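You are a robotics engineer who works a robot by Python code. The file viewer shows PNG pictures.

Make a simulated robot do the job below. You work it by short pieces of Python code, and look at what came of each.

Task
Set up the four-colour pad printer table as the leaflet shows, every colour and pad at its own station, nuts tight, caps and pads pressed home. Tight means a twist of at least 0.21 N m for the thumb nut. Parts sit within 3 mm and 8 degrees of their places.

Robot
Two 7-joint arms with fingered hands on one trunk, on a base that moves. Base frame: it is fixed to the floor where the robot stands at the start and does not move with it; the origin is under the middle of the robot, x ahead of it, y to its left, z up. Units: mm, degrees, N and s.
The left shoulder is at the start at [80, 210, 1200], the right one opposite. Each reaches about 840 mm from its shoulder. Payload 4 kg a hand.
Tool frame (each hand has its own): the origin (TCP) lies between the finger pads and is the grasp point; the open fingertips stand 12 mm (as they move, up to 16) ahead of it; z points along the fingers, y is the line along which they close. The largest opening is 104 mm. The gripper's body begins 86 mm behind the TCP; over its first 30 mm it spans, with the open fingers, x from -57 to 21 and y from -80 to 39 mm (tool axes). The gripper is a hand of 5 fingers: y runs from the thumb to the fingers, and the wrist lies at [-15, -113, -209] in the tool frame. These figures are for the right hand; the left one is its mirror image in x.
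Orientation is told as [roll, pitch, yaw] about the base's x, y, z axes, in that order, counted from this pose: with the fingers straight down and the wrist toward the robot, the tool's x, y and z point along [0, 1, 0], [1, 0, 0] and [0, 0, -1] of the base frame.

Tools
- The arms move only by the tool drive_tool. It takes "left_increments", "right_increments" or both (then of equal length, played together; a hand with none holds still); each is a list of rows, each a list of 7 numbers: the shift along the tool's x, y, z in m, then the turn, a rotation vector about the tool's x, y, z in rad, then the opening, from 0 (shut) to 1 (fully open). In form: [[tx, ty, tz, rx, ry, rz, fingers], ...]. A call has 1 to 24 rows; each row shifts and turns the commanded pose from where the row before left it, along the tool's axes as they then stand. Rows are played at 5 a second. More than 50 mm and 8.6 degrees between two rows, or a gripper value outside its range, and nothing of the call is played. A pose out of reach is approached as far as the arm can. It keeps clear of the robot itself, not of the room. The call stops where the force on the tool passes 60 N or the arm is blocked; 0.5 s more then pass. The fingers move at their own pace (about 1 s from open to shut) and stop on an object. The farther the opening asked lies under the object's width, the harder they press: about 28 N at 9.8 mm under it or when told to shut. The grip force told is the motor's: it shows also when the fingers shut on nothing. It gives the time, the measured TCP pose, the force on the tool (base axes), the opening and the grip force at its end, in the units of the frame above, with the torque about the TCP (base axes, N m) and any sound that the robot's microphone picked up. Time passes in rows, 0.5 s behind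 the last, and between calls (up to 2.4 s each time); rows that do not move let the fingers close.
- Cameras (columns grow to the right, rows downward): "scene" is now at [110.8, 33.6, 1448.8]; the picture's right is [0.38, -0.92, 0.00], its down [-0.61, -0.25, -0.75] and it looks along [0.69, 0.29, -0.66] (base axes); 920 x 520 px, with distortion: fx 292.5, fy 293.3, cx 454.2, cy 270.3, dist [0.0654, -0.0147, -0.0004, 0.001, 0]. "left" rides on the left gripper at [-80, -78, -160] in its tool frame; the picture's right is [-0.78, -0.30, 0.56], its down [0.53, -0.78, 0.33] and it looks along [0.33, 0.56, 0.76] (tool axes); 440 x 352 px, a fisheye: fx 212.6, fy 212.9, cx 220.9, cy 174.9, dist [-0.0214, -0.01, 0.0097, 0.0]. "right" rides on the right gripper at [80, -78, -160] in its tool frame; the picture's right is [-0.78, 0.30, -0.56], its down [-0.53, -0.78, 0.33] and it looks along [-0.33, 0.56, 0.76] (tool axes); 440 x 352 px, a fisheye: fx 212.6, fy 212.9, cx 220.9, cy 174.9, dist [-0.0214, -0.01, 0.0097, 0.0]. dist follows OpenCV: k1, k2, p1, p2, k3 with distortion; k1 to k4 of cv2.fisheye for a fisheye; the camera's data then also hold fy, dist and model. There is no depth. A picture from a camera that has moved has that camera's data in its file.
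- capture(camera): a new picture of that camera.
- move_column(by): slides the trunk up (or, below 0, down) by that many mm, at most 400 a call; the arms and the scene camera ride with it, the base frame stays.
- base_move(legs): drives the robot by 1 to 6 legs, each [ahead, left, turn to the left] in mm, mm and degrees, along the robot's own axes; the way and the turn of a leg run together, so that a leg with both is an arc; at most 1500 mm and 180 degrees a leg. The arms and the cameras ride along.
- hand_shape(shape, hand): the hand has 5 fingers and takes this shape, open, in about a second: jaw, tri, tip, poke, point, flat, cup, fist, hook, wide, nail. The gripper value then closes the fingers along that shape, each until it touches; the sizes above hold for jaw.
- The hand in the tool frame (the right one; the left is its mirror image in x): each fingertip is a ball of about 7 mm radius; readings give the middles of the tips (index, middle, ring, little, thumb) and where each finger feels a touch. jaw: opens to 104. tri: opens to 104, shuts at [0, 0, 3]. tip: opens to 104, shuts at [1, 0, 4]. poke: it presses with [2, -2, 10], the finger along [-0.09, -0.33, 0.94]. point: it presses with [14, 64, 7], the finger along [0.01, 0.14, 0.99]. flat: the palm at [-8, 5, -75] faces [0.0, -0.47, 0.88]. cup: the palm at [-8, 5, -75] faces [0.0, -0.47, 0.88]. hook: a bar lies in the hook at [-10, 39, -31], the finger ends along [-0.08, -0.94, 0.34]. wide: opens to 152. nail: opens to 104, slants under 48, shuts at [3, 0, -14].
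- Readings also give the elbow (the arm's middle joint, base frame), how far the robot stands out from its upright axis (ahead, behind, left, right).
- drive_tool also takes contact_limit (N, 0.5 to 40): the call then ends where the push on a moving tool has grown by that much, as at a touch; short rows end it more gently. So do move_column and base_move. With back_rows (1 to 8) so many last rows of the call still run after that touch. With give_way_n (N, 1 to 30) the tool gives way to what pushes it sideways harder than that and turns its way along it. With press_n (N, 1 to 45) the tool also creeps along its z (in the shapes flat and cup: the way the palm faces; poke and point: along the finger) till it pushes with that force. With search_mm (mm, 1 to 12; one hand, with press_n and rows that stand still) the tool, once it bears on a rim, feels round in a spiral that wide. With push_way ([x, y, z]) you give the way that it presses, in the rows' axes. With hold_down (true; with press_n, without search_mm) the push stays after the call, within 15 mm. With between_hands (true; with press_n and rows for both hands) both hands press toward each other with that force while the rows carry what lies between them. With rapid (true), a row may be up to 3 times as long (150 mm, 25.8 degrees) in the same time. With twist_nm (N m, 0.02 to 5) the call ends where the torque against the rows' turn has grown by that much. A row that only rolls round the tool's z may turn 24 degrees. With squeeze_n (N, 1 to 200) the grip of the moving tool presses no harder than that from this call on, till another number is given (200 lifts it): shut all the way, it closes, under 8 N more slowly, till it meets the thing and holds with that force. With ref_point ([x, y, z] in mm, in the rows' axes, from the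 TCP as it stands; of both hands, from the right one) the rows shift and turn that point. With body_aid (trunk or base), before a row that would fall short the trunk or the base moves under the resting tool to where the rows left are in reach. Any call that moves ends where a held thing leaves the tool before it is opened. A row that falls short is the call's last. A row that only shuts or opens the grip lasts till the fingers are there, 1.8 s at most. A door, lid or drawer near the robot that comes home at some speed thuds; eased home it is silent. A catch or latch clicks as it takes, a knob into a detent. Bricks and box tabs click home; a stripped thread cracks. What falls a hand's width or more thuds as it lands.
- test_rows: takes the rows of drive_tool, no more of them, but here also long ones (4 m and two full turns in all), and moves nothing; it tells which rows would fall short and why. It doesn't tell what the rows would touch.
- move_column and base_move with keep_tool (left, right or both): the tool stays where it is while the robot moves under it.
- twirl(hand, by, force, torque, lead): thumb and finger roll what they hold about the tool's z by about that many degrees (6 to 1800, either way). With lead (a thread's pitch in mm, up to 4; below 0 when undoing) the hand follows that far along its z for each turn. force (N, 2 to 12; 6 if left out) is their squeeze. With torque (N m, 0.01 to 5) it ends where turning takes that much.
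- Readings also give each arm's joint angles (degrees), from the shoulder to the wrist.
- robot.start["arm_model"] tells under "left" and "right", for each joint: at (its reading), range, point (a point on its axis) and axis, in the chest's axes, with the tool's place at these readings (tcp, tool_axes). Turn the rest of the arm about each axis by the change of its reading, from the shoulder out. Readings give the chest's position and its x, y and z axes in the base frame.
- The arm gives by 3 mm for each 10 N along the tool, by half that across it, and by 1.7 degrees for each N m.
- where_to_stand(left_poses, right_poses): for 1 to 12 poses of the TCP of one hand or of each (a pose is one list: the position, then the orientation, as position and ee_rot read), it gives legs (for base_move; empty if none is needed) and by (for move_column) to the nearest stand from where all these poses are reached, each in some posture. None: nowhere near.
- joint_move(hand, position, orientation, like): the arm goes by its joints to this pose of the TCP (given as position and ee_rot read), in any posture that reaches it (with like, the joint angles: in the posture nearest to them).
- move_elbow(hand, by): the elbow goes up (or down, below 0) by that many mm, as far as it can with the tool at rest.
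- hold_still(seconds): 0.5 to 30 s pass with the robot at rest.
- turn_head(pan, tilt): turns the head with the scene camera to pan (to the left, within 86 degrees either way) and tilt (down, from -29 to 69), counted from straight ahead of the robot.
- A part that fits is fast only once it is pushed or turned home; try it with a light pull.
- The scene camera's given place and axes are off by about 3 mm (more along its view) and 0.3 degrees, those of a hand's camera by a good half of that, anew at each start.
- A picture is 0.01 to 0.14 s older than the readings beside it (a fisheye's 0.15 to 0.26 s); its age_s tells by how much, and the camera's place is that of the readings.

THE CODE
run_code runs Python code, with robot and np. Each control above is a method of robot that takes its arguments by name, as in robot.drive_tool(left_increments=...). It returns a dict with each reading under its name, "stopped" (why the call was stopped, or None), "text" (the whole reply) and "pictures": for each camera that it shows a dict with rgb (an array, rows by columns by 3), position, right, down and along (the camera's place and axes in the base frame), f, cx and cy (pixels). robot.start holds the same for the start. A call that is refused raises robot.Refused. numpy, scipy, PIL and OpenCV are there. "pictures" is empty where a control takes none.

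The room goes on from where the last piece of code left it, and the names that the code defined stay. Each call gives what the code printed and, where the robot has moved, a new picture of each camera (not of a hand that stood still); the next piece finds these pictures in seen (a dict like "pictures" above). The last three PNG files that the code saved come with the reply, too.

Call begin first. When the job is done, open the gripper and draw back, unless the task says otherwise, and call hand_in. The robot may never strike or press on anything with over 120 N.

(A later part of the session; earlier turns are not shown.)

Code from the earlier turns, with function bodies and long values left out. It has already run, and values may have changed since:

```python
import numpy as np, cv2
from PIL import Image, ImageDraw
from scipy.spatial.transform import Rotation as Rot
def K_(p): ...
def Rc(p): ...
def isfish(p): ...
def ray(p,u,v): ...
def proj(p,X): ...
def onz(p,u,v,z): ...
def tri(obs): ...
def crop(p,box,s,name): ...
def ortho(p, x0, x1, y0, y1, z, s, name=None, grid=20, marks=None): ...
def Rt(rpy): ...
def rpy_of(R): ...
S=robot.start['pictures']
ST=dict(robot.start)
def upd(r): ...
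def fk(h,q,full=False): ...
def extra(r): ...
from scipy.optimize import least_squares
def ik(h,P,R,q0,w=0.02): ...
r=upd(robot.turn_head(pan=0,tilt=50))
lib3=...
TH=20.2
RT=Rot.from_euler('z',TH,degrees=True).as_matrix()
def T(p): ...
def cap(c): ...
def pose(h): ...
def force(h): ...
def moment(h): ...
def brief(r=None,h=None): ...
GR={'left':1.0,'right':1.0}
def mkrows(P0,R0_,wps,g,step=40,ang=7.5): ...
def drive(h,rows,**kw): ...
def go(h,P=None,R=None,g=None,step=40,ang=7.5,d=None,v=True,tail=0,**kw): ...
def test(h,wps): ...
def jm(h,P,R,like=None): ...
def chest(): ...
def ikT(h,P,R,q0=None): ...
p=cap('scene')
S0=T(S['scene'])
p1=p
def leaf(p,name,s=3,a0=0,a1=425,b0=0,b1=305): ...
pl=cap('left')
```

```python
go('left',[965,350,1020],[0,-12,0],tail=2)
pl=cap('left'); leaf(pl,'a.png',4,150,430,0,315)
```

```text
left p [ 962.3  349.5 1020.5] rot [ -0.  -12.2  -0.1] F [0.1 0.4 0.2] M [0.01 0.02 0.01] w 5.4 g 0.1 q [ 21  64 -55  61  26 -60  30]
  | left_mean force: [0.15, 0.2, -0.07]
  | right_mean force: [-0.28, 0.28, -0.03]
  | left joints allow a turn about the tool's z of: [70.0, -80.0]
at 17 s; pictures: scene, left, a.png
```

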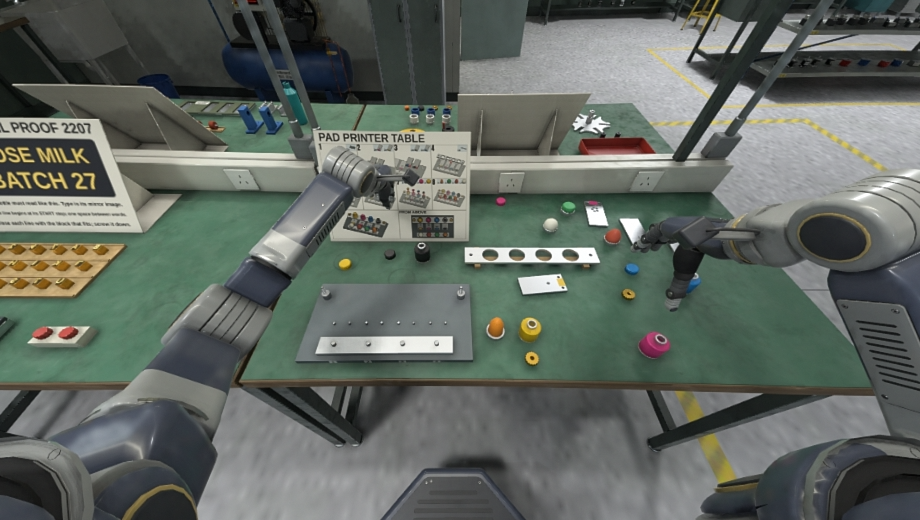

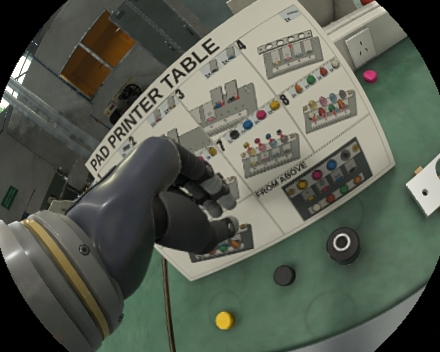

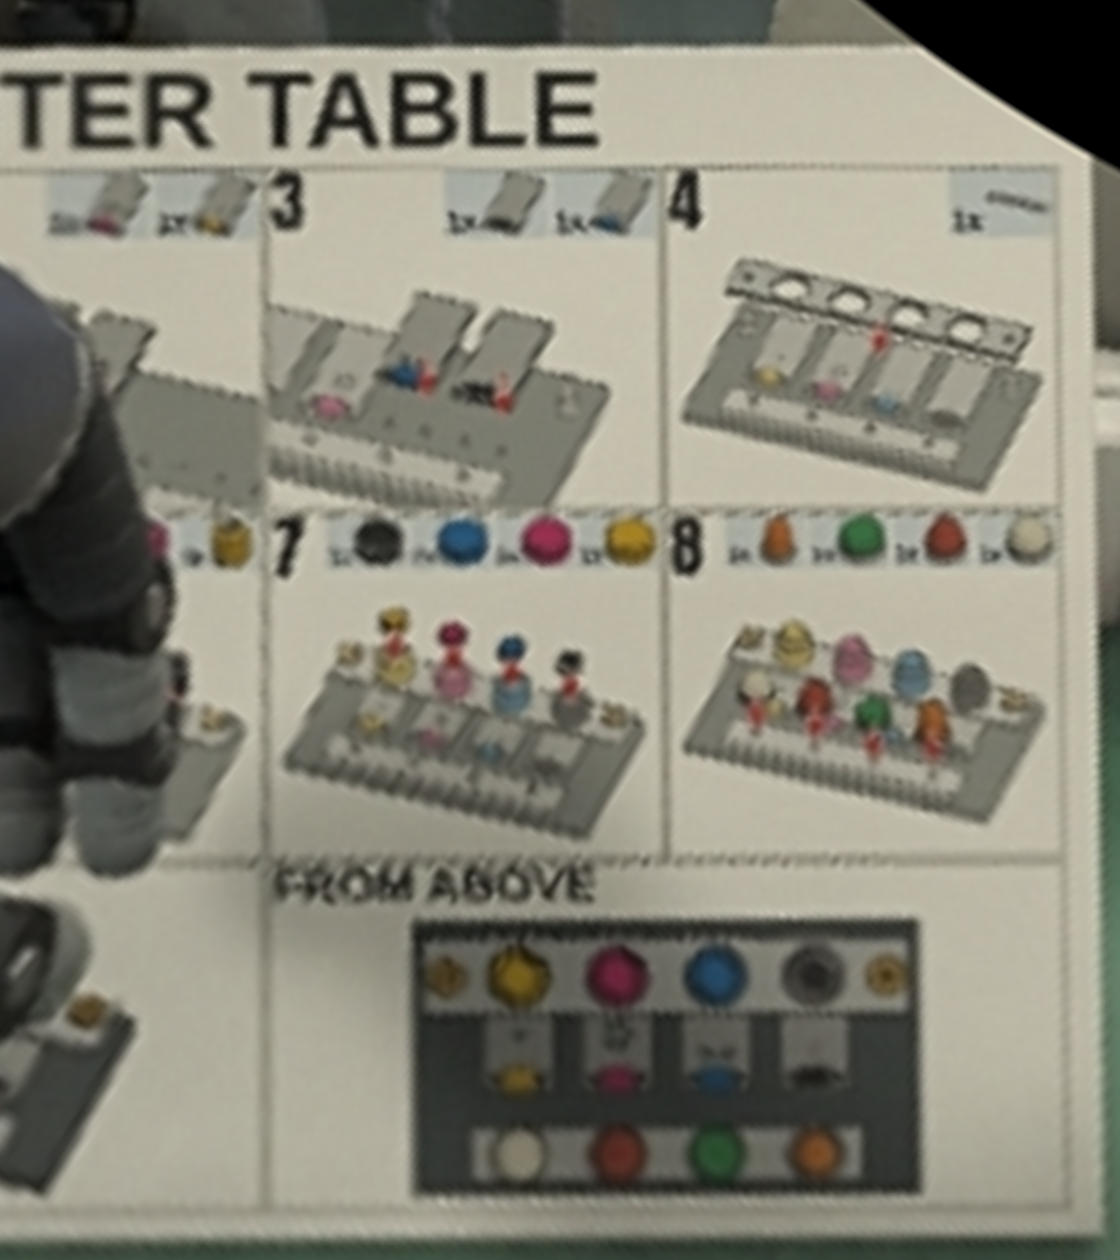

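```python
V={}
def snap(h,name):
    robot.hold_still(seconds=0.5) if False else None
    p=cap(h); P,R=pose(h) if h!='scene' else (None,None)
    p['P']=P;p['R']=R;p['h']=h; V[name]=p; return p
go('left',[800,400,1020],[0,0,0])
go('left',[720,360,960],[0,0,0],tail=3)
p=snap('left','b1'); crop(p,(0,0,440,352),3,'a.png')
ortho(p,590,860,110,400,872,4,'b.png')
```

```text
left p [ 802.2  401.7 1022.1] rot [ 0.3 -0.   0.2] F [-0.6  0.7  0.7] M [-0.06  0.01  0.01] w 5.4 g 0.1 q [ 42  54 -58  95  33 -86  28]
  | left joints allow a turn about the tool's z of: [130.0, -150.0]
left p [720.2 357.7 956.7] rot [-0.3  0.5 -0.2] F [ 0.2 -0.2 -0.2] M [-0.    0.02 -0.02] w 5.4 g 0.1 q [ 51  37 -72 111  19 -87  32]
  | left_mean force: [0.12, -0.14, -0.16]
  | right_mean force: [0.04, -0.07, -0.04]
  | left joints allow a turn about the tool's z of: [210.0, -50.0]
at 20 s; pictures: scene, left, a.png, b.png
```

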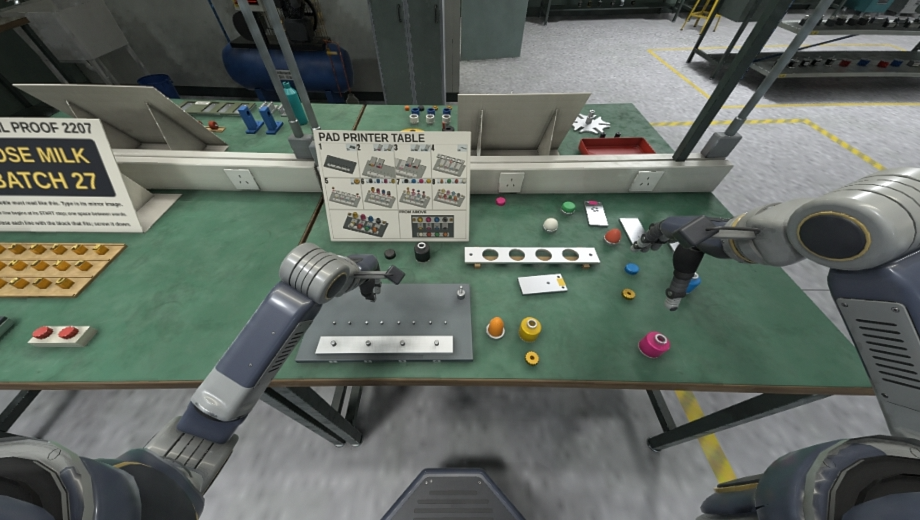

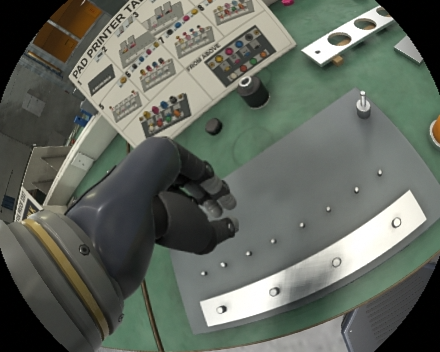

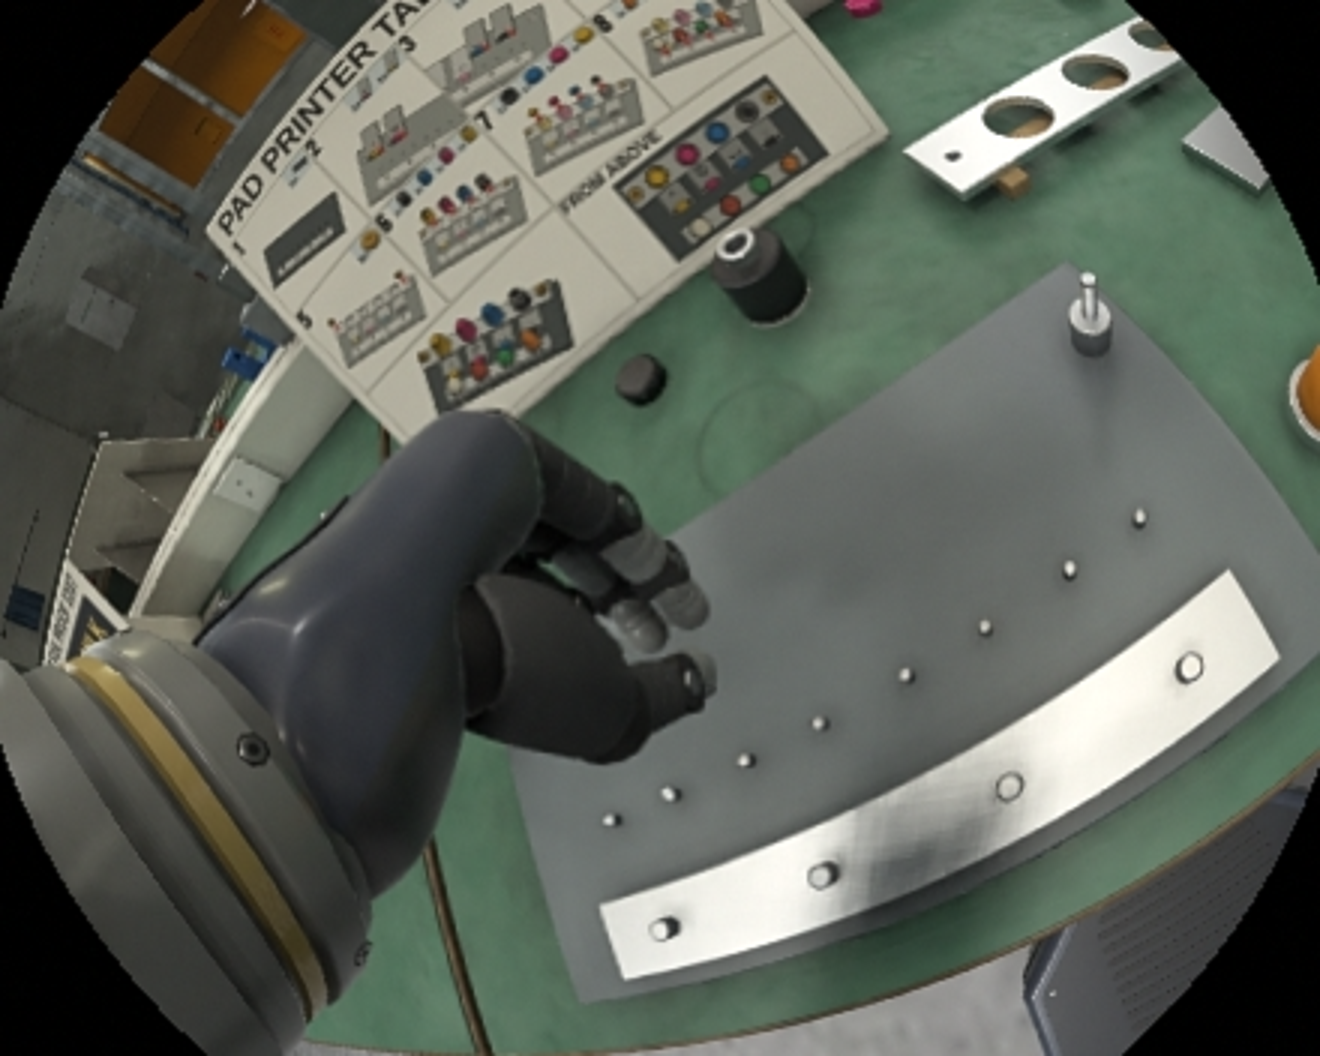

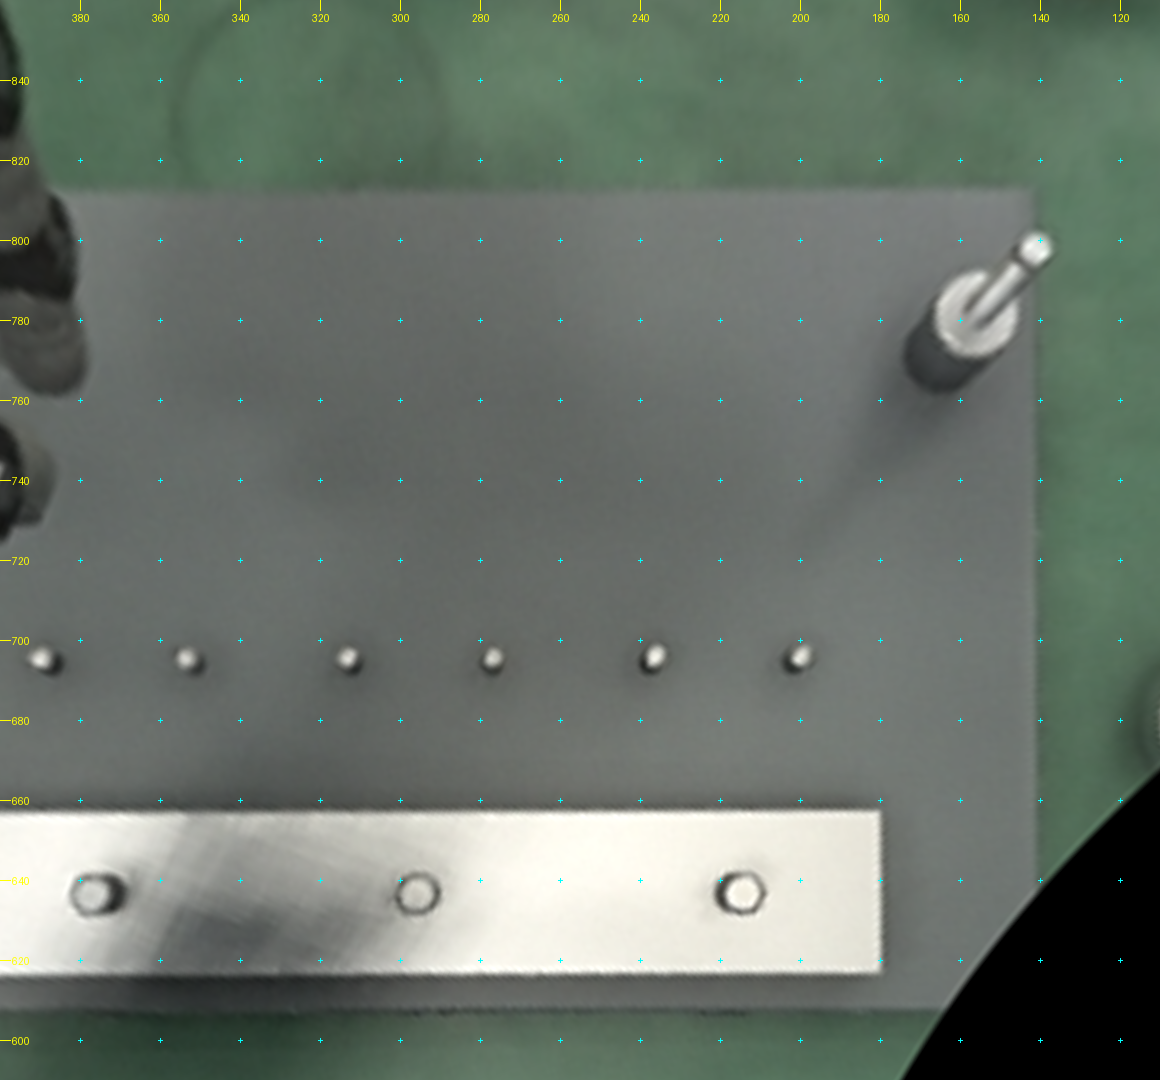

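```python
for nm,P,R in [('b2',[700,520,950],[0,0,0]),('b3',[760,400,960],[0,0,-50]),('b4',[740,260,960],[0,0,-80]),('b5',[700,260,950],[0,0,10]),('b6',[700,420,950],[0,-25,20])]:
    go('left',P,R,tail=3,v=False); brief(None,'left'); snap('left',nm)
W=Image.new('RGB',(1320,704))
for i,n in enumerate(['b1','b2','b3','b4','b5','b6']): W.paste(Image.fromarray(V[n]['rgb']),((i%3)*440,(i//3)*352))
W.save('a.png')
# repeatability of readings
for i in range(3):
    p=cap('left'); print(pose('left')[0], rpy_of(pose('left')[1]), p['position'], pose('left')[1].T@(p['position']-pose('left')[0]))
```

```text
left p [699.9 519.3 949. ] rot [ 0.3 -0.1  0.3] F [ 0.1  0.1 -0.4] M [-0.02  0.02  0.  ] w 5.4 g 0.0 q [ 80  37 -70 108  36 -79   4]
left p [756.9 400.4 964.6] rot [  0.   -0.4 -50.2] F [ 0.2  0.5 -0.3] M [ 0.01  0.02 -0.03] w 5.4 g 0.1 q [ 55  52 -65  88  69 -76 -33]
left p [741.8 261.7 958.2] rot [ -0.2   0.  -80. ] F [-0.7  0.8 -0.6] M [-0.03 -0.01  0.01] w 5.4 g 0.1 q [ 35  56 -67  80  79 -77 -46]
left p [699.8 259.7 950.7] rot [ 0.4 -0.1 10. ] F [ 0.   0.  -0.4] M [-0.04 -0.01  0.01] w 5.4 g 0.0 q [ 27  38 -72 108   5 -99  59]
left p [701.9 420.5 949.3] rot [ -0.4 -25.   20.1] F [ 0.4  0.4 -0.3] M [ 0.02  0.   -0.01] w 5.4 g 0.0 q [  86   36 -118  120  -24  -71   68]
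[701.87 420.51 949.3 ] [ -0.4 -25.   20.1] [ 598.23  298.39 1063.8 ] [ -80.2   -77.86 -162.09]
[701.87 420.51 949.3 ] [ -0.4 -25.   20.1] [ 598.23  298.39 1063.8 ] [ -80.2   -77.86 -162.09]
[701.87 420.51 949.3 ] [ -0.4 -25.   20.1] [ 598.23  298.39 1063.8 ] [ -80.2   -77.86 -162.09]
at 32 s; pictures: scene, left, a.png
```

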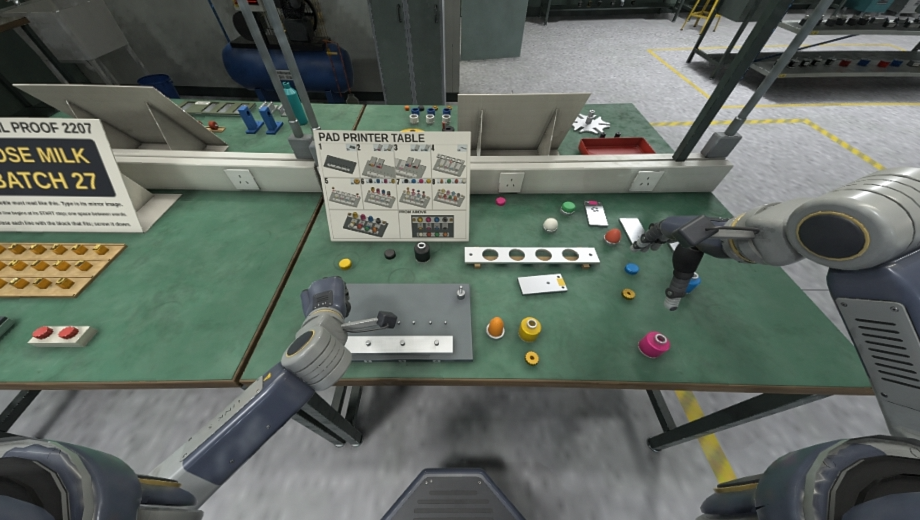

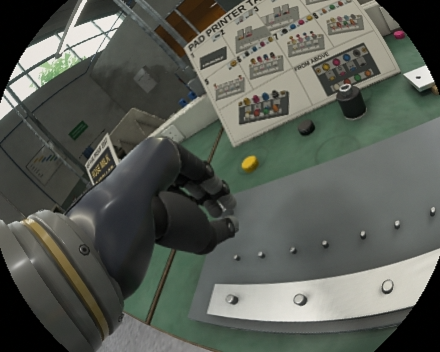

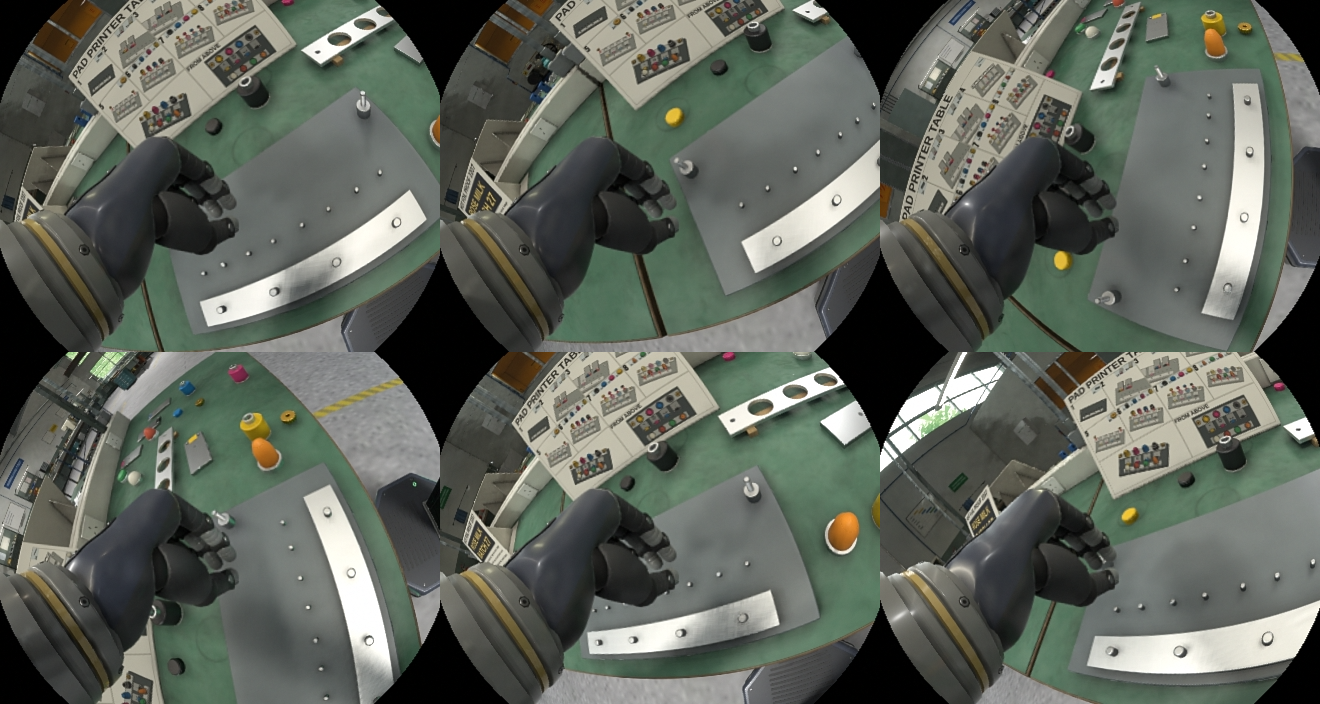

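```python
for n in ['b1','b2','b3','b4','b5','b6']:
    p=V[n]; print(n,p['R'].T@(p['position']-p['P']), (p['R'].T@Rc(p)).T.ravel().round(3).tolist())
# rough
print(tri([(V['b1'],379.8,172.3),(V['b3'],1209-880,96),(V['b4'],283,522-352),(V['b5'],748-440,563-352)]))
print(tri([(V['b1'],203.7,273.3),(V['b2'],741-440,205),(V['b3'],1177-880,289),(V['b6'],1116-880,609-352)]))
print(tri([(V['b1'],396.7,222),(V['b3'],1247-880,99),(V['b4'],328,511-352),(V['b5'],743-440,618-352)]))
print(tri([(V['b1'],363,92.3),(V['b3'],1157-880,67),(V['b5'],749-440,478-352)]))
print(tri([(V['b1'],409.5,190),(V['b3'],1233-880,84),(V['b4'],304,497-352),(V['b5'],771-440,591-352)]))
print(tri([(V['b1'],356,87.7),(V['b3'],1141-880,72),(V['b5'],755-440,466-352)]))
```

```text
b1 [ -79.3   -79.66 -159.8 ] [-0.776, -0.294, 0.558, 0.535, -0.776, 0.335, 0.335, 0.558, 0.759]
b2 [ -80.07  -79.4  -163.06] [-0.775, -0.296, 0.558, 0.535, -0.777, 0.331, 0.335, 0.556, 0.761]
b3 [ -78.65  -76.92 -159.24] [-0.777, -0.296, 0.556, 0.534, -0.778, 0.332, 0.334, 0.555, 0.762]
b4 [ -80.95  -78.37 -161.02] [-0.775, -0.295, 0.558, 0.535, -0.776, 0.333, 0.335, 0.557, 0.76]
b5 [ -79.88  -79.03 -161.2 ] [-0.777, -0.297, 0.555, 0.535, -0.777, 0.333, 0.332, 0.556, 0.763]
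b6 [ -80.2   -77.86 -162.09] [-0.776, -0.298, 0.556, 0.535, -0.778, 0.329, 0.335, 0.553, 0.763]
(array([695.75, 198.57, 868.97]), [0.4, 0.9, 0.8, 0.2])
(array([694.45, 463.98, 873.04]), [0.4, 0.4, 0.5, 0.6])
(array([636.37, 217.45, 885.07]), [0.3, 1.4, 1.6, 0.3])
(array([776.5 , 158.1 , 903.96]), [0.4, 0.8, 0.4])
(array([655.79, 181.82, 876.57]), [0.2, 1.2, 0.4, 0.9])
(array([811.97, 142.4 , 878.14]), [5.1, 8.5, 3.7])
at 32 s; pictures: none, as the robot has not moved
```

```python
def patch(p,X,half=8,s=4):
    return np.array(ortho(p,X[0]-half,X[0]+half,X[1]-half,X[1]+half,X[2],s,grid=0))
pinv=[464,428.5,388.5,352.5,313,277,236.5,200.5]
FE={'pin%d'%i:np.array([695.,v,872]) for i,v in enumerate(pinv)}
for i,v in enumerate([446,370,294,218]): FE['peg%d'%i]=np.array([636.,v,885])
FE['studR']=np.array([776,159.5,908.]);FE['studL']=np.array([775,505,908.])
def sheet(FE,views,name,half=10,s=4):
    n=2*half*s
    W=Image.new('RGB',(n*len(FE),n*len(views)))
    for j,vn in enumerate(views):
        for i,(k,X) in enumerate(FE.items()):
            I=Image.fromarray(patch(V[vn],X,half,s)); d=ImageDraw.Draw(I); d.point([(n//2,n//2),(n//2-1,n//2),(n//2,n//2-1),(n//2-1,n//2-1)],fill=(255,0,0)); d.rectangle([0,0,n,n],outline=(0,0,80))
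            W.paste(I,(i*n,j*n))
    W.save(name)
sheet(FE,['b1','b2','b3','b4','b5','b6'],'a.png',10,5)
```

```text
at 32 s; pictures: a.png
```

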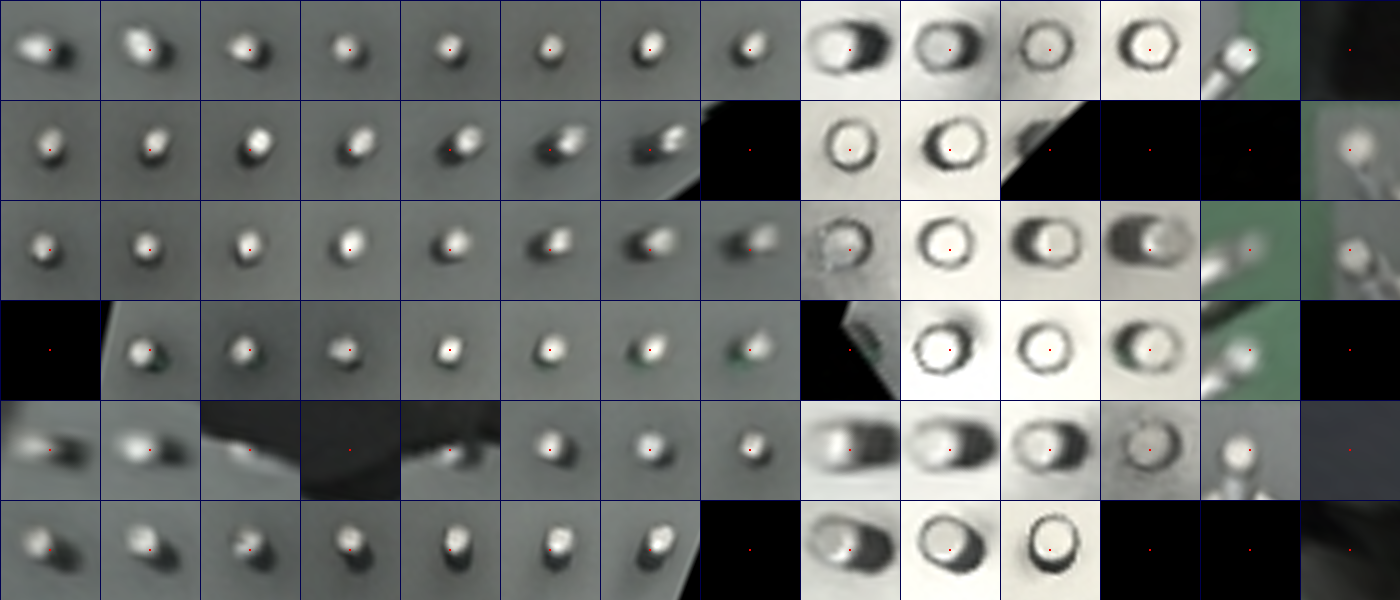

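```python
from scipy import ndimage as ndi
def blob(p,X,half=8,s=5,thr=0.6,dark=False):
    a=patch(p,X,half,s).astype(float).mean(2)
    if dark: a=255-a
    a=ndi.gaussian_filter(a,2); bg=np.median(a); n=a.shape[0]
    yy,xx=np.mgrid[:n,:n]; m=(np.hypot(yy-n/2,xx-n/2)<n*0.42)
    i=np.unravel_index(np.argmax(a*m),a.shape); t=bg+thr*(a[i]-bg)
    L,_=ndi.label(a>t); w=(a-t)*(L==L[i]); r,c=ndi.center_of_mass(w)
    return np.array([X[0]+half-(r+.5)/s,X[1]+half-(c+.5)/s,X[2]])
OBS=[]
ok={'b1':range(8),'b2':range(6),'b3':range(7),'b4':range(1,8),'b5':[1,5,6,7],'b6':range(7)}
for vn,l in ok.items():
    for i in l:
        X=blob(V[vn],FE['pin%d'%i]); OBS.append((vn,'pin%d'%i,proj(V[vn],X)[0]))
keys=list(FE.keys()); views=['b1','b2','b3','b4','b5','b6']
def fromsheet(FE,views,pts,half=10,s=5):
    n=2*half*s; keys=list(FE.keys()); out=[]
    for x,y in pts:
        i=int(x//n);j=int(y//n);X=FE[keys[i]]
        Y=np.array([X[0]+half-(y-j*n+.5)/s,X[1]+half-(x-i*n+.5)/s,X[2]]); out.append((views[j],keys[i],proj(V[views[j]],Y)[0]))
    return out
OBS+=fromsheet(FE,views,[(835,48),(939,47),(1045,46),(1150,45),(1241,54),(851,144),(961,143),(1355,146),(843,244),(946,243),(1057,243),(1353,256),(1252,245),(938,349),(1046,349),(1155,348),(1241,355),(1147,445),(1239,453),(833,537),(942,540),(1053,541)])
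def corr(p,c):
    q=dict(p); R=Rc(p); q['position']=p['position']+R@c[:3]; R2=R@Rot.from_rotvec(np.radians(c[3:6])).as_matrix()
    q['right'],q['down'],q['along']=R2.T; return q
def BA(OBS,FE,sv=(0.3,0.05),sm=(1.5,0.2),fixc=None):
    vs=sorted({o[0] for o in OBS}); ks=[k for k in FE if any(o[1]==k for o in OBS)]; hs=sorted({V[v]['h'] for v in vs})
    x0=np.r_[np.zeros(6*len(hs)+6*len(vs)),np.ravel([FE[k] for k in ks])]
    def un(x):
        C={h:x[6*i:6*i+6] for i,h in enumerate(hs)}; o=6*len(hs)
        D={v:x[o+6*i:o+6*i+6] for i,v in enumerate(vs)}; o+=6*len(vs)
        return C,D,{k:x[o+3*i:o+3*i+3] for i,k in enumerate(ks)}
    def f(x):
        C,D,X=un(x); cams={v:corr(V[v],C[V[v]['h']]+D[v]) for v in vs}
        r=[(proj(cams[v],X[k])[0]-uv)/0.3 for v,k,uv in OBS]
        r+=[C[h]/np.repeat(sm,3)/(2 if h=='scene' else 1) for h in hs]+[D[v]/np.repeat(sv,3) for v in vs]
        return np.concatenate(r)
    s=least_squares(f,x0,loss='soft_l1',f_scale=2); C,D,X=un(s.x)
    print('rms px',np.sqrt(np.mean((s.fun[:2*len(OBS)]*.3)**2)),'cost',s.cost)
    return C,D,X
for sv in [(0.01,0.002),(0.3,0.05),(1,0.2)]:
    C,D,X=BA(OBS,FE,sv); print(C); print(np.array(list(D.values())))
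    print({k:v.round(1).tolist() for k,v in X.items()})
```

```text
rms px 0.29875579906601685 cost 56.151744360412685
{'left': array([-0.8 , -0.69,  1.5 , -0.04,  0.22,  0.31])}
[[ 0. -0. -0.  0.  0. -0.]
 [-0.  0.  0. -0. -0.  0.]
 [ 0. -0. -0.  0.  0. -0.]
 [-0.  0.  0. -0. -0.  0.]
 [-0.  0. -0. -0. -0.  0.]
 [-0.  0.  0. -0. -0.  0.]]
{'pin0': [695.8, 464.4, 875.2], 'pin1': [696.0, 428.5, 874.8], 'pin2': [695.7, 388.4, 875.0], 'pin3': [695.5, 352.6, 875.4], 'pin4': [695.4, 312.7, 875.4], 'pin5': [695.5, 276.5, 874.4], 'pin6': [695.6, 236.4, 874.1], 'pin7': [695.4, 200.4, 873.6], 'peg0': [638.1, 446.5, 889.7], 'peg1': [637.7, 370.9, 889.6], 'peg2': [637.4, 294.9, 889.0], 'peg3': [637.2, 218.9, 887.6], 'studR': [774.2, 162.0, 909.1], 'studL': [773.5, 502.5, 910.9]}
rms px 0.14311743622252615 cost 20.986463073553722
{'left': array([-0.33, -1.3 ,  1.2 , -0.17,  0.06,  0.34])}
[[ 0.1  -0.35 -0.39  0.01  0.03 -0.03]
 [-0.02  0.13  0.37 -0.01 -0.01  0.  ]
 [ 0.25 -0.26 -0.29  0.02  0.05  0.02]
 [-0.12  0.19  0.15 -0.02 -0.02  0.01]
 [-0.15  0.04  0.01 -0.01 -0.02  0.  ]
 [-0.06  0.16  0.17 -0.01 -0.01  0.  ]]
{'pin0': [695.5, 464.4, 875.5], 'pin1': [695.8, 428.5, 875.3], 'pin2': [695.7, 388.5, 875.0], 'pin3': [695.7, 352.6, 875.1], 'pin4': [695.7, 312.6, 874.8], 'pin5': [695.7, 276.6, 874.5], 'pin6': [695.7, 236.6, 874.6], 'pin7': [695.5, 200.5, 874.4], 'peg0': [637.8, 446.3, 890.0], 'peg1': [637.7, 370.8, 889.6], 'peg2': [637.5, 294.7, 889.1], 'peg3': [637.5, 218.8, 888.4], 'studR': [774.1, 162.2, 909.7], 'studL': [773.5, 502.8, 910.7]}
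rms px 0.12030612016062026 cost 12.603532031388639
{'left': array([-0.52, -1.04,  0.83, -0.15,  0.04,  0.14])}
[[-0.22 -0.6  -0.57 -0.04  0.07 -0.01]
 [ 0.14  0.57  1.04 -0.02  0.09 -0.01]
 [ 0.35 -0.7  -0.44 -0.03  0.06  0.13]
 [-0.11  0.04  0.17 -0.04 -0.07  0.06]
 [-0.29 -0.07  0.01  0.01 -0.05 -0.  ]
 [-0.09  0.29  0.23 -0.01 -0.06 -0.03]]
{'pin0': [695.1, 464.3, 875.8], 'pin1': [695.4, 428.4, 875.7], 'pin2': [695.5, 388.5, 875.3], 'pin3': [695.5, 352.6, 875.5], 'pin4': [695.7, 312.6, 875.2], 'pin5': [695.7, 276.6, 875.1], 'pin6': [695.8, 236.5, 875.3], 'pin7': [695.7, 200.5, 875.3], 'peg0': [637.4, 446.2, 890.1], 'peg1': [637.5, 370.7, 889.8], 'peg2': [637.4, 294.6, 889.6], 'peg3': [637.7, 218.6, 889.1], 'studR': [774.2, 162.5, 910.6], 'studL': [773.9, 503.4, 909.3]}
at 32 s; pictures: none, as the robot has not moved
```

```python
FE={k:v.copy() for k,v in BA(OBS,FE,(0.3,0.05))[2].items()}
go('left',[700,480,1020],[0,0,0],v=False)
go('left',[620,620,1060],[0,0,-20])
go('right',[700,-100,1020],[0,0,0],g=0.05,v=False)
for nm,P,R in [('r1',[700,130,980],[0,0,0]),('r2',[740,300,970],[0,0,40]),('r3',[760,250,970],[0,0,90]),('r4',[720,330,960],[0,0,0]),('r5',[860,-60,980],[0,0,0]),('r6',[900,-120,980],[0,0,60])]:
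    go('right',P,R,tail=4,v=False); brief(None,'right'); snap('right',nm)
def montage(ns,name):
    W=Image.new('RGB',(1320,352*((len(ns)+2)//3)))
    for i,n in enumerate(ns): W.paste(Image.fromarray(V[n]['rgb']),((i%3)*440,(i//3)*352))
    W.save(name)
montage(['r1','r2','r3','r4','r5','r6'],'a.png')
sheet(FE,['r1','r2','r3','r4'],'b.png',10,5)
crop(V['r5'],(0,0,440,352),3,'c.png')
```

```text
rms px 0.14311743622252615 cost 20.986463073553722
left p [ 619.4  620.7 1061.4] rot [  0.   0. -20.] F [ 0.2  0.2 -0.4] M [-0.01 -0.02 -0.01] w 5.4 g 0.1 q [100  69 -69 102  88 -80 -24]
  | left joints allow a turn about the tool's z of: [130.0, -150.0]
right p [700.4 131.  979.8] rot [ 0.2  0.  -0.2] F [ 0.3 -0.   0.9] M [-0.01 -0.01 -0.04] w 6.8 g 0.0 q [ 28  54 -80 109  22 -95  65]
right p [740.3 299.1 970.4] rot [ 0.3  0.1 40.4] F [-0.9 -0.5  0.3] M [ 0.01 -0.    0.  ] w 6.8 g 0.2 q [  6  64 -75  82  43 -67  33]
right p [758.4 247.2 971.2] rot [-0.1  0.  89.8] F [ 0.4  0.8 -0.2] M [ 0.    0.01 -0.02] w 6.8 g 0.1 q [ 10  67 -69  63  85 -70 -46]
right p [720.1 331.9 958.9] rot [-0.2 -0.1  0.1] F [ 0.6 -0.3  0.7] M [-0.04 -0.02  0.  ] w 6.8 g 0.0 q [-14  64 -73  73  24 -91  79]
right p [861.3 -59.3 980.7] rot [-0.1 -0.1  0.1] F [ 0.2 -0.4  0.1] M [ 0.04 -0.01  0.02] w 6.8 g 0.0 q [ 44  64 -72  79  43 -68  30]
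right p [ 900.  -119.5  978. ] rot [ 0.3 -0.1 60.2] F [-0.6  0.6  0.1] M [ 0.02 -0.03  0.  ] w 6.8 g 0.1 q [ 31  76 -57  24  91 -78 -74]
at 53 s; pictures: scene, right, left, a.png, b.png, c.png
```

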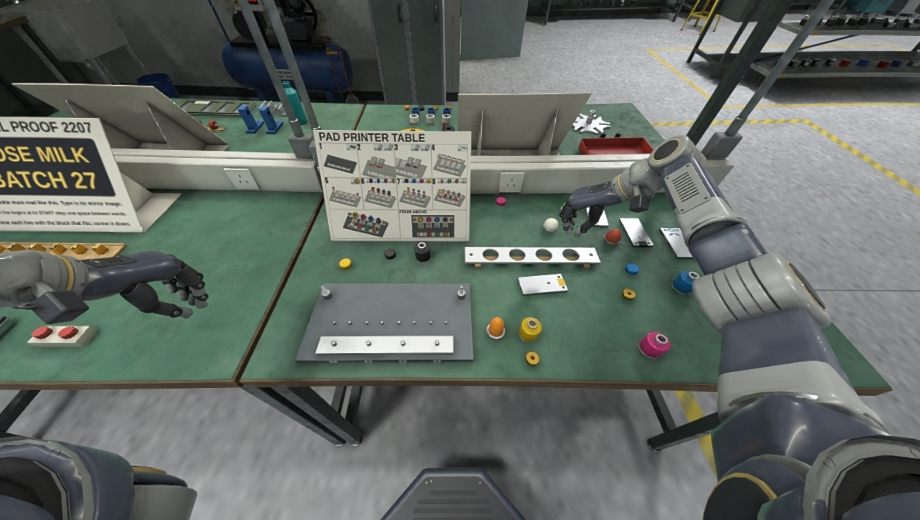

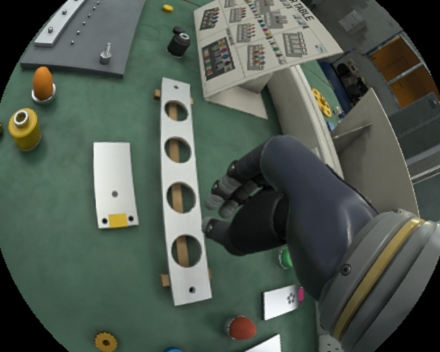

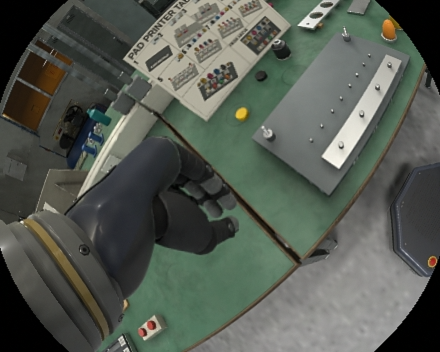

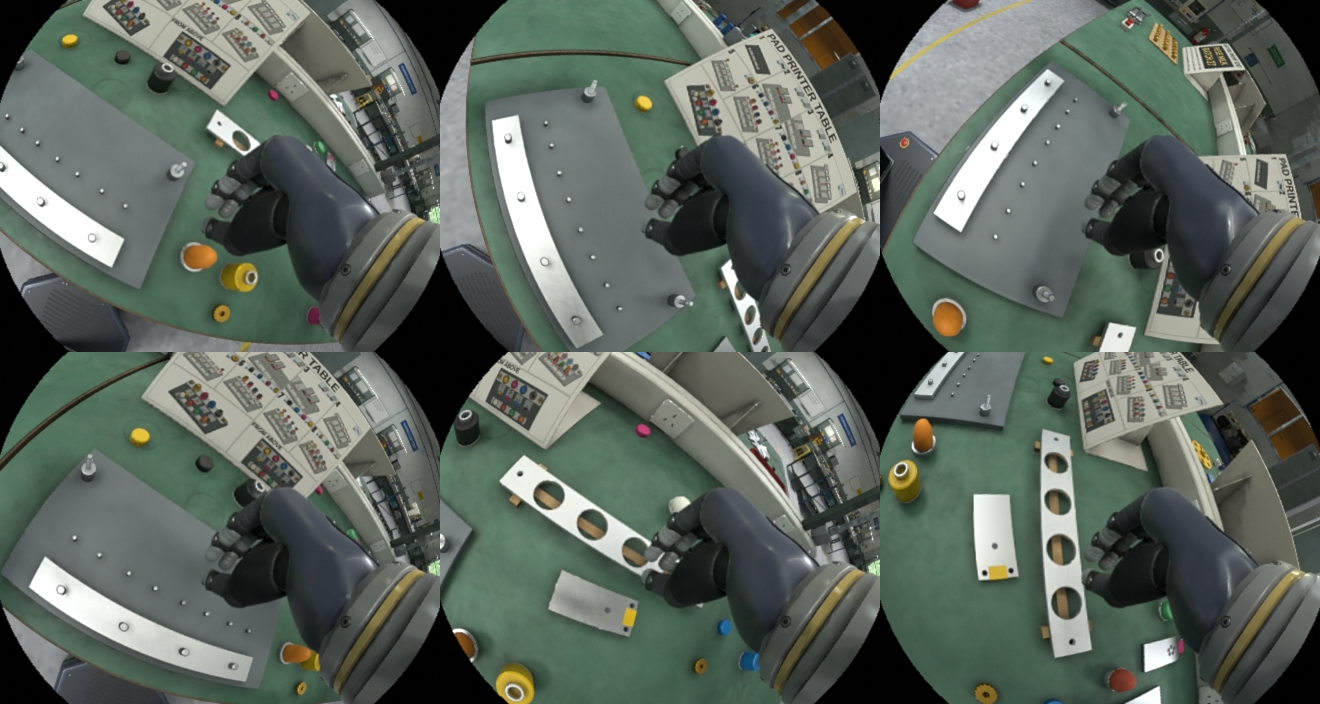

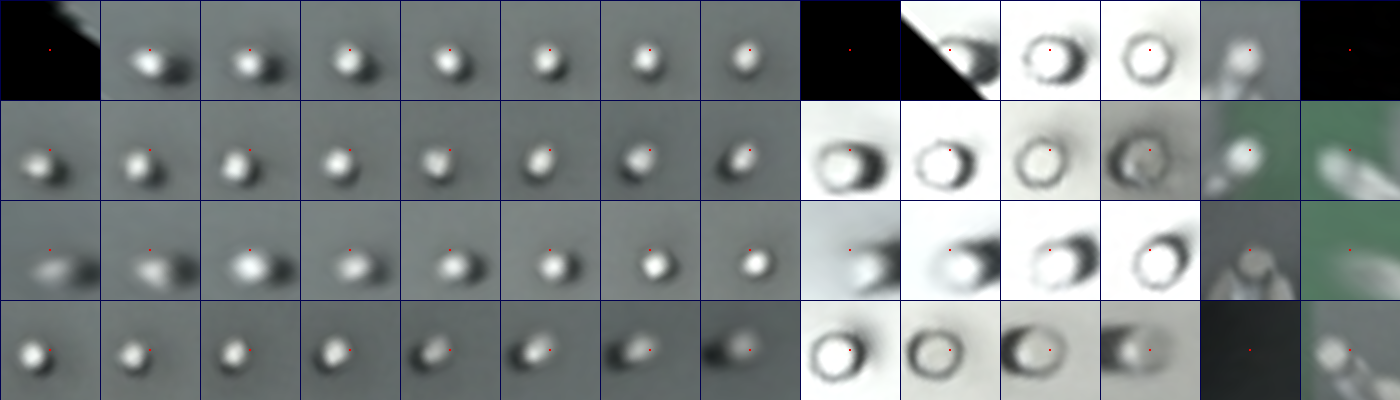

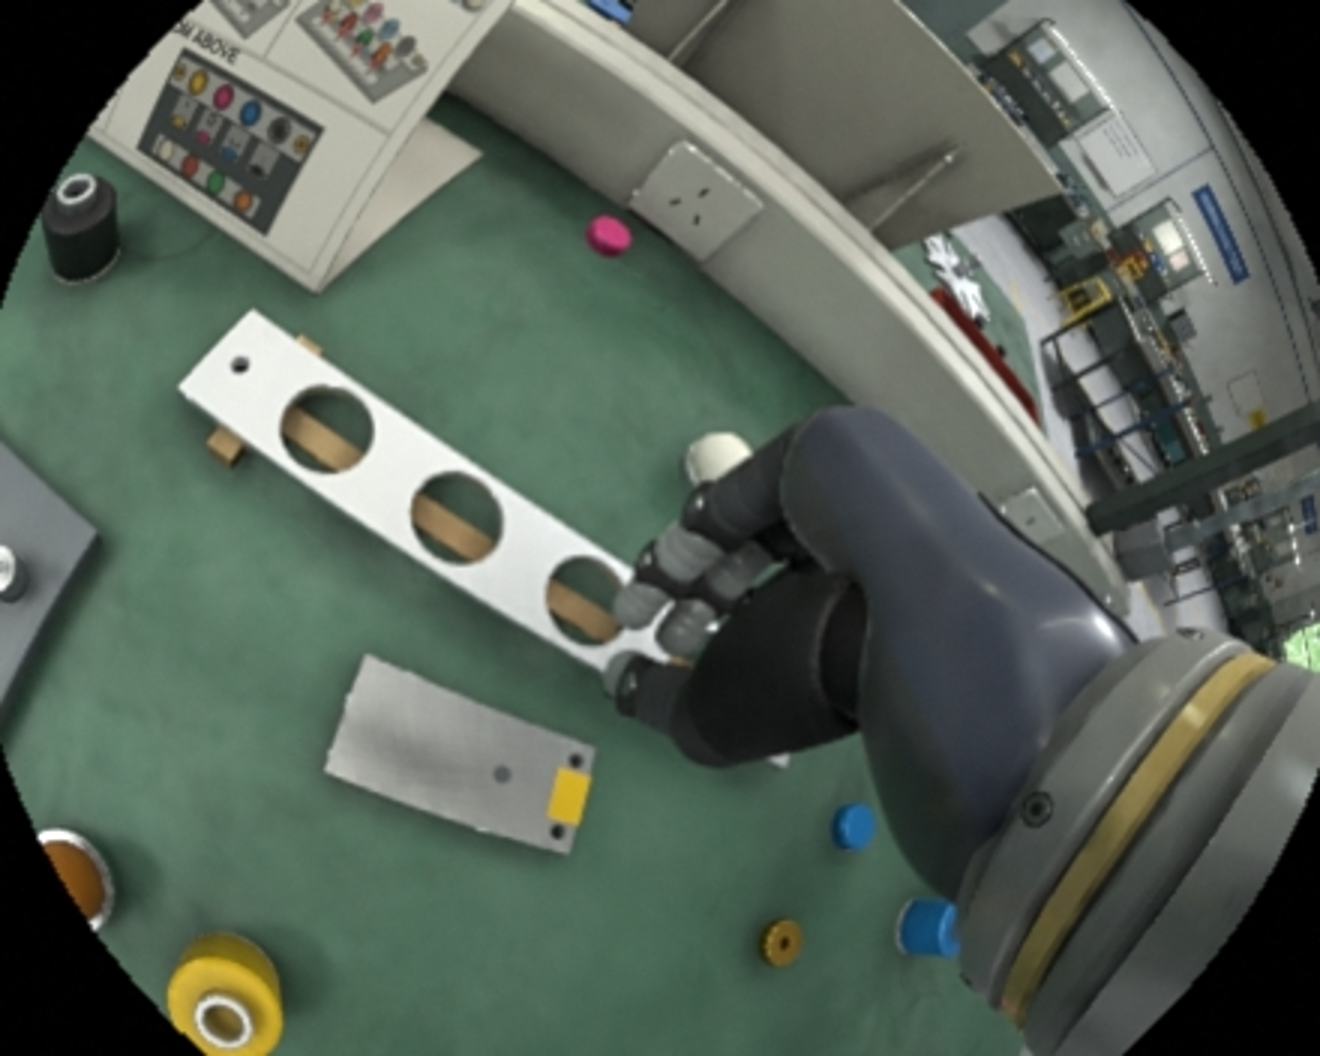

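```python
ok={'r1':range(1,8),'r2':range(8),'r3':range(2,8),'r4':range(7)}
OBR=[]
for vn,l in ok.items():
    for i in l:
        X=blob(V[vn],FE['pin%d'%i]+[-2,1,0]); OBR.append((vn,'pin%d'%i,proj(V[vn],X)[0]))
OBR+=fromsheet(FE,['r1','r2','r3','r4'],[(1048,59),(1146,58),(1244,57),(938,165),(1040,164),(1142,162),(1245,156),(1333,163),(1158,264),(1254,263),(834,357),(937,354),(1043,352),(1332,353)])
for sv in [(0.3,0.05),(0.6,0.1)]:
    C,D,X=BA(OBS+OBR,FE,sv); print(C); print(np.array(list(D.values())))
    print({k:v.round(1).tolist() for k,v in X.items()})
C2,D2,X2=BA(OBR,FE,(0.3,0.05)); print(C2);print({k:v.round(1).tolist() for k,v in X2.items()})
for n in ['r1','r2','r3','r4','r5','r6']:
    p=V[n]; print(n,p['R'].T@(p['position']-p['P']), (p['R'].T@Rc(p)).T.ravel().round(3).tolist())
```

```text
rms px 0.1478922450414492 cost 46.143764072228365
{'left': array([-0.24, -1.39,  0.48, -0.19,  0.03,  0.39]), 'right': array([ 2.51,  1.44,  1.57, -0.04, -0.06,  0.32])}
[[ 0.14 -0.34 -0.45  0.01  0.03 -0.03]
 [-0.25  0.34  0.49 -0.03 -0.05  0.02]
 [ 0.23 -0.25 -0.38  0.02  0.05  0.02]
 [-0.03 -0.08  0.19  0.01 -0.01 -0.  ]
 [ 0.1   0.03 -0.06 -0.01  0.01 -0.  ]
 [-0.21  0.25  0.21 -0.01 -0.03  0.02]
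 [-0.27 -0.81 -0.4   0.06 -0.07  0.05]
 [ 0.24  0.44  0.26 -0.03  0.03 -0.02]
 [ 0.07  0.03  0.03 -0.01  0.   -0.01]
 [ 0.03  0.15  0.12 -0.01  0.02 -0.  ]]
{'pin0': [695.3, 465.0, 875.2], 'pin1': [695.5, 429.0, 875.0], 'pin2': [695.4, 388.8, 874.7], 'pin3': [695.4, 352.8, 874.6], 'pin4': [695.5, 312.7, 874.3], 'pin5': [695.4, 276.5, 874.1], 'pin6': [695.4, 236.3, 874.3], 'pin7': [695.3, 200.0, 874.1], 'peg0': [637.3, 446.7, 889.9], 'peg1': [637.2, 371.0, 889.5], 'peg2': [637.0, 294.5, 888.9], 'peg3': [637.0, 218.3, 887.7], 'studR': [773.8, 161.6, 909.5], 'studL': [774.0, 503.4, 910.2]}
rms px 0.13561357240575758 cost 31.370226283261857
{'left': array([-0.34, -1.22,  0.38, -0.21,  0.03,  0.28]), 'right': array([ 2.15,  1.15,  1.35, -0.04, -0.01,  0.2 ])}
[[ 0.01 -0.42 -0.58  0.    0.04 -0.03]
 [-0.17  0.59  0.74 -0.04 -0.02  0.03]
 [ 0.26 -0.41 -0.59  0.01  0.07  0.07]
 [ 0.01 -0.19  0.25  0.01 -0.02  0.  ]
 [ 0.07 -0.08 -0.06 -0.   -0.01 -0.01]
 [-0.24  0.37  0.3  -0.03 -0.05  0.01]
 [-0.09 -0.84 -0.59  0.07 -0.06  0.06]
 [ 0.26  0.6   0.44 -0.03  0.02 -0.01]
 [ 0.21 -0.01  0.13 -0.02  0.01 -0.02]
 [-0.09  0.35  0.19 -0.03  0.03  0.01]]
{'pin0': [695.0, 465.1, 874.9], 'pin1': [695.3, 429.1, 874.8], 'pin2': [695.2, 388.9, 874.6], 'pin3': [695.3, 352.8, 874.6], 'pin4': [695.4, 312.7, 874.3], 'pin5': [695.3, 276.5, 874.1], 'pin6': [695.4, 236.3, 874.4], 'pin7': [695.4, 200.0, 874.3], 'peg0': [637.0, 446.8, 889.6], 'peg1': [637.0, 371.0, 889.3], 'peg2': [636.9, 294.5, 889.1], 'peg3': [637.0, 218.2, 887.9], 'studR': [773.9, 161.7, 909.8], 'studL': [773.9, 503.7, 909.7]}
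rms px 0.10990625907153861 cost 9.90190769474646
{'right': array([ 1.89,  1.76,  0.44, -0.05, -0.08,  0.31])}
{'pin0': [694.8, 467.2, 871.8], 'pin1': [694.8, 430.7, 872.2], 'pin2': [694.5, 390.0, 872.4], 'pin3': [694.6, 353.4, 872.4], 'pin4': [694.7, 313.1, 872.0], 'pin5': [694.5, 276.5, 872.0], 'pin6': [694.6, 235.9, 872.5], 'pin7': [694.5, 199.3, 872.6], 'peg0': [636.1, 445.8, 903.7], 'peg1': [635.8, 371.7, 888.1], 'peg2': [635.6, 294.3, 887.7], 'peg3': [635.7, 217.7, 885.7], 'studR': [773.1, 160.6, 908.8], 'studL': [773.7, 505.0, 909.2]}
r1 [  78.72  -77.33 -160.43] [-0.775, 0.298, -0.557, -0.537, -0.776, 0.332, -0.333, 0.556, 0.761]
r2 [  81.8   -78.04 -161.54] [-0.774, 0.297, -0.559, -0.537, -0.776, 0.332, -0.335, 0.557, 0.76]
r3 [  80.59  -76.88 -159.64] [-0.776, 0.297, -0.557, -0.536, -0.776, 0.332, -0.333, 0.555, 0.762]
r4 [  80.29  -76.76 -160.62] [-0.776, 0.296, -0.557, -0.535, -0.776, 0.333, -0.334, 0.557, 0.761]
r5 [  80.91  -77.38 -160.08] [-0.775, 0.296, -0.559, -0.536, -0.776, 0.333, -0.335, 0.558, 0.76]
r6 [  78.93  -78.34 -162.43] [-0.777, 0.294, -0.556, -0.533, -0.778, 0.333, -0.334, 0.555, 0.762]
at 53 s; pictures: none, as the robot has not moved
```

```python
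C,D,X=BA(OBS+OBR,FE,(0.4,0.07)); FE={k:v.copy() for k,v in X.items()}
CAL={'left':C['left'].copy(),'right':C['right'].copy(),'scene':np.zeros(6)}
RM={h:Rot.from_matrix(np.array([V[n]['R'].T@Rc(V[n]) for n in V if V[n]['h']==h])).mean().as_matrix() for h in['left','right']}
CAMP={'left':np.array([-80,-78,-160.6]),'right':np.array([80,-78,-160.6])}
LOG=[]
def shot(h,name=None):
    p=cap(h); p['h']=h
    if h!='scene':
        P,R=pose(h); LOG.append((h,R.T@(p['position']-P),R.T@Rc(p)))
        Rf=Rot.from_matrix(np.array([Rc(p)@RM[h].T,R])).mean([.7,.3]).as_matrix()
        p['P']=0.75*(p['position']-Rf@CAMP[h])+0.25*P; p['R']=Rf
    p=corr(p,CAL[h])
    if name: V[name]=p
    return p
for n in list(V): V[n+'raw']=V[n]; V[n]=corr(V[n],CAL[V[n]['h']])
def side(ims,name):
    W=Image.new('RGB',(sum(i.width for i in ims),max(i.height for i in ims))); x=0
    for i in ims: W.paste(i,(x,0)); x+=i.width
    W.save(name)
def stack(ims,name):
    W=Image.new('RGB',(max(i.width for i in ims),sum(i.height for i in ims))); x=0
    for i in ims: W.paste(i,(0,x)); x+=i.height
    W.save(name)
stack([ortho(V[n],780,880,-130,30,860,7,grid=10) for n in['r5','r6']],'a.png')
stack([ortho(V[n],870,970,-250,170,876,3.5,grid=20) for n in['r5','r6','b3']],'b.png')
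```

```text
rms px 0.14119761937914424 cost 38.329525752074886
at 53 s; pictures: a.png, b.png
```

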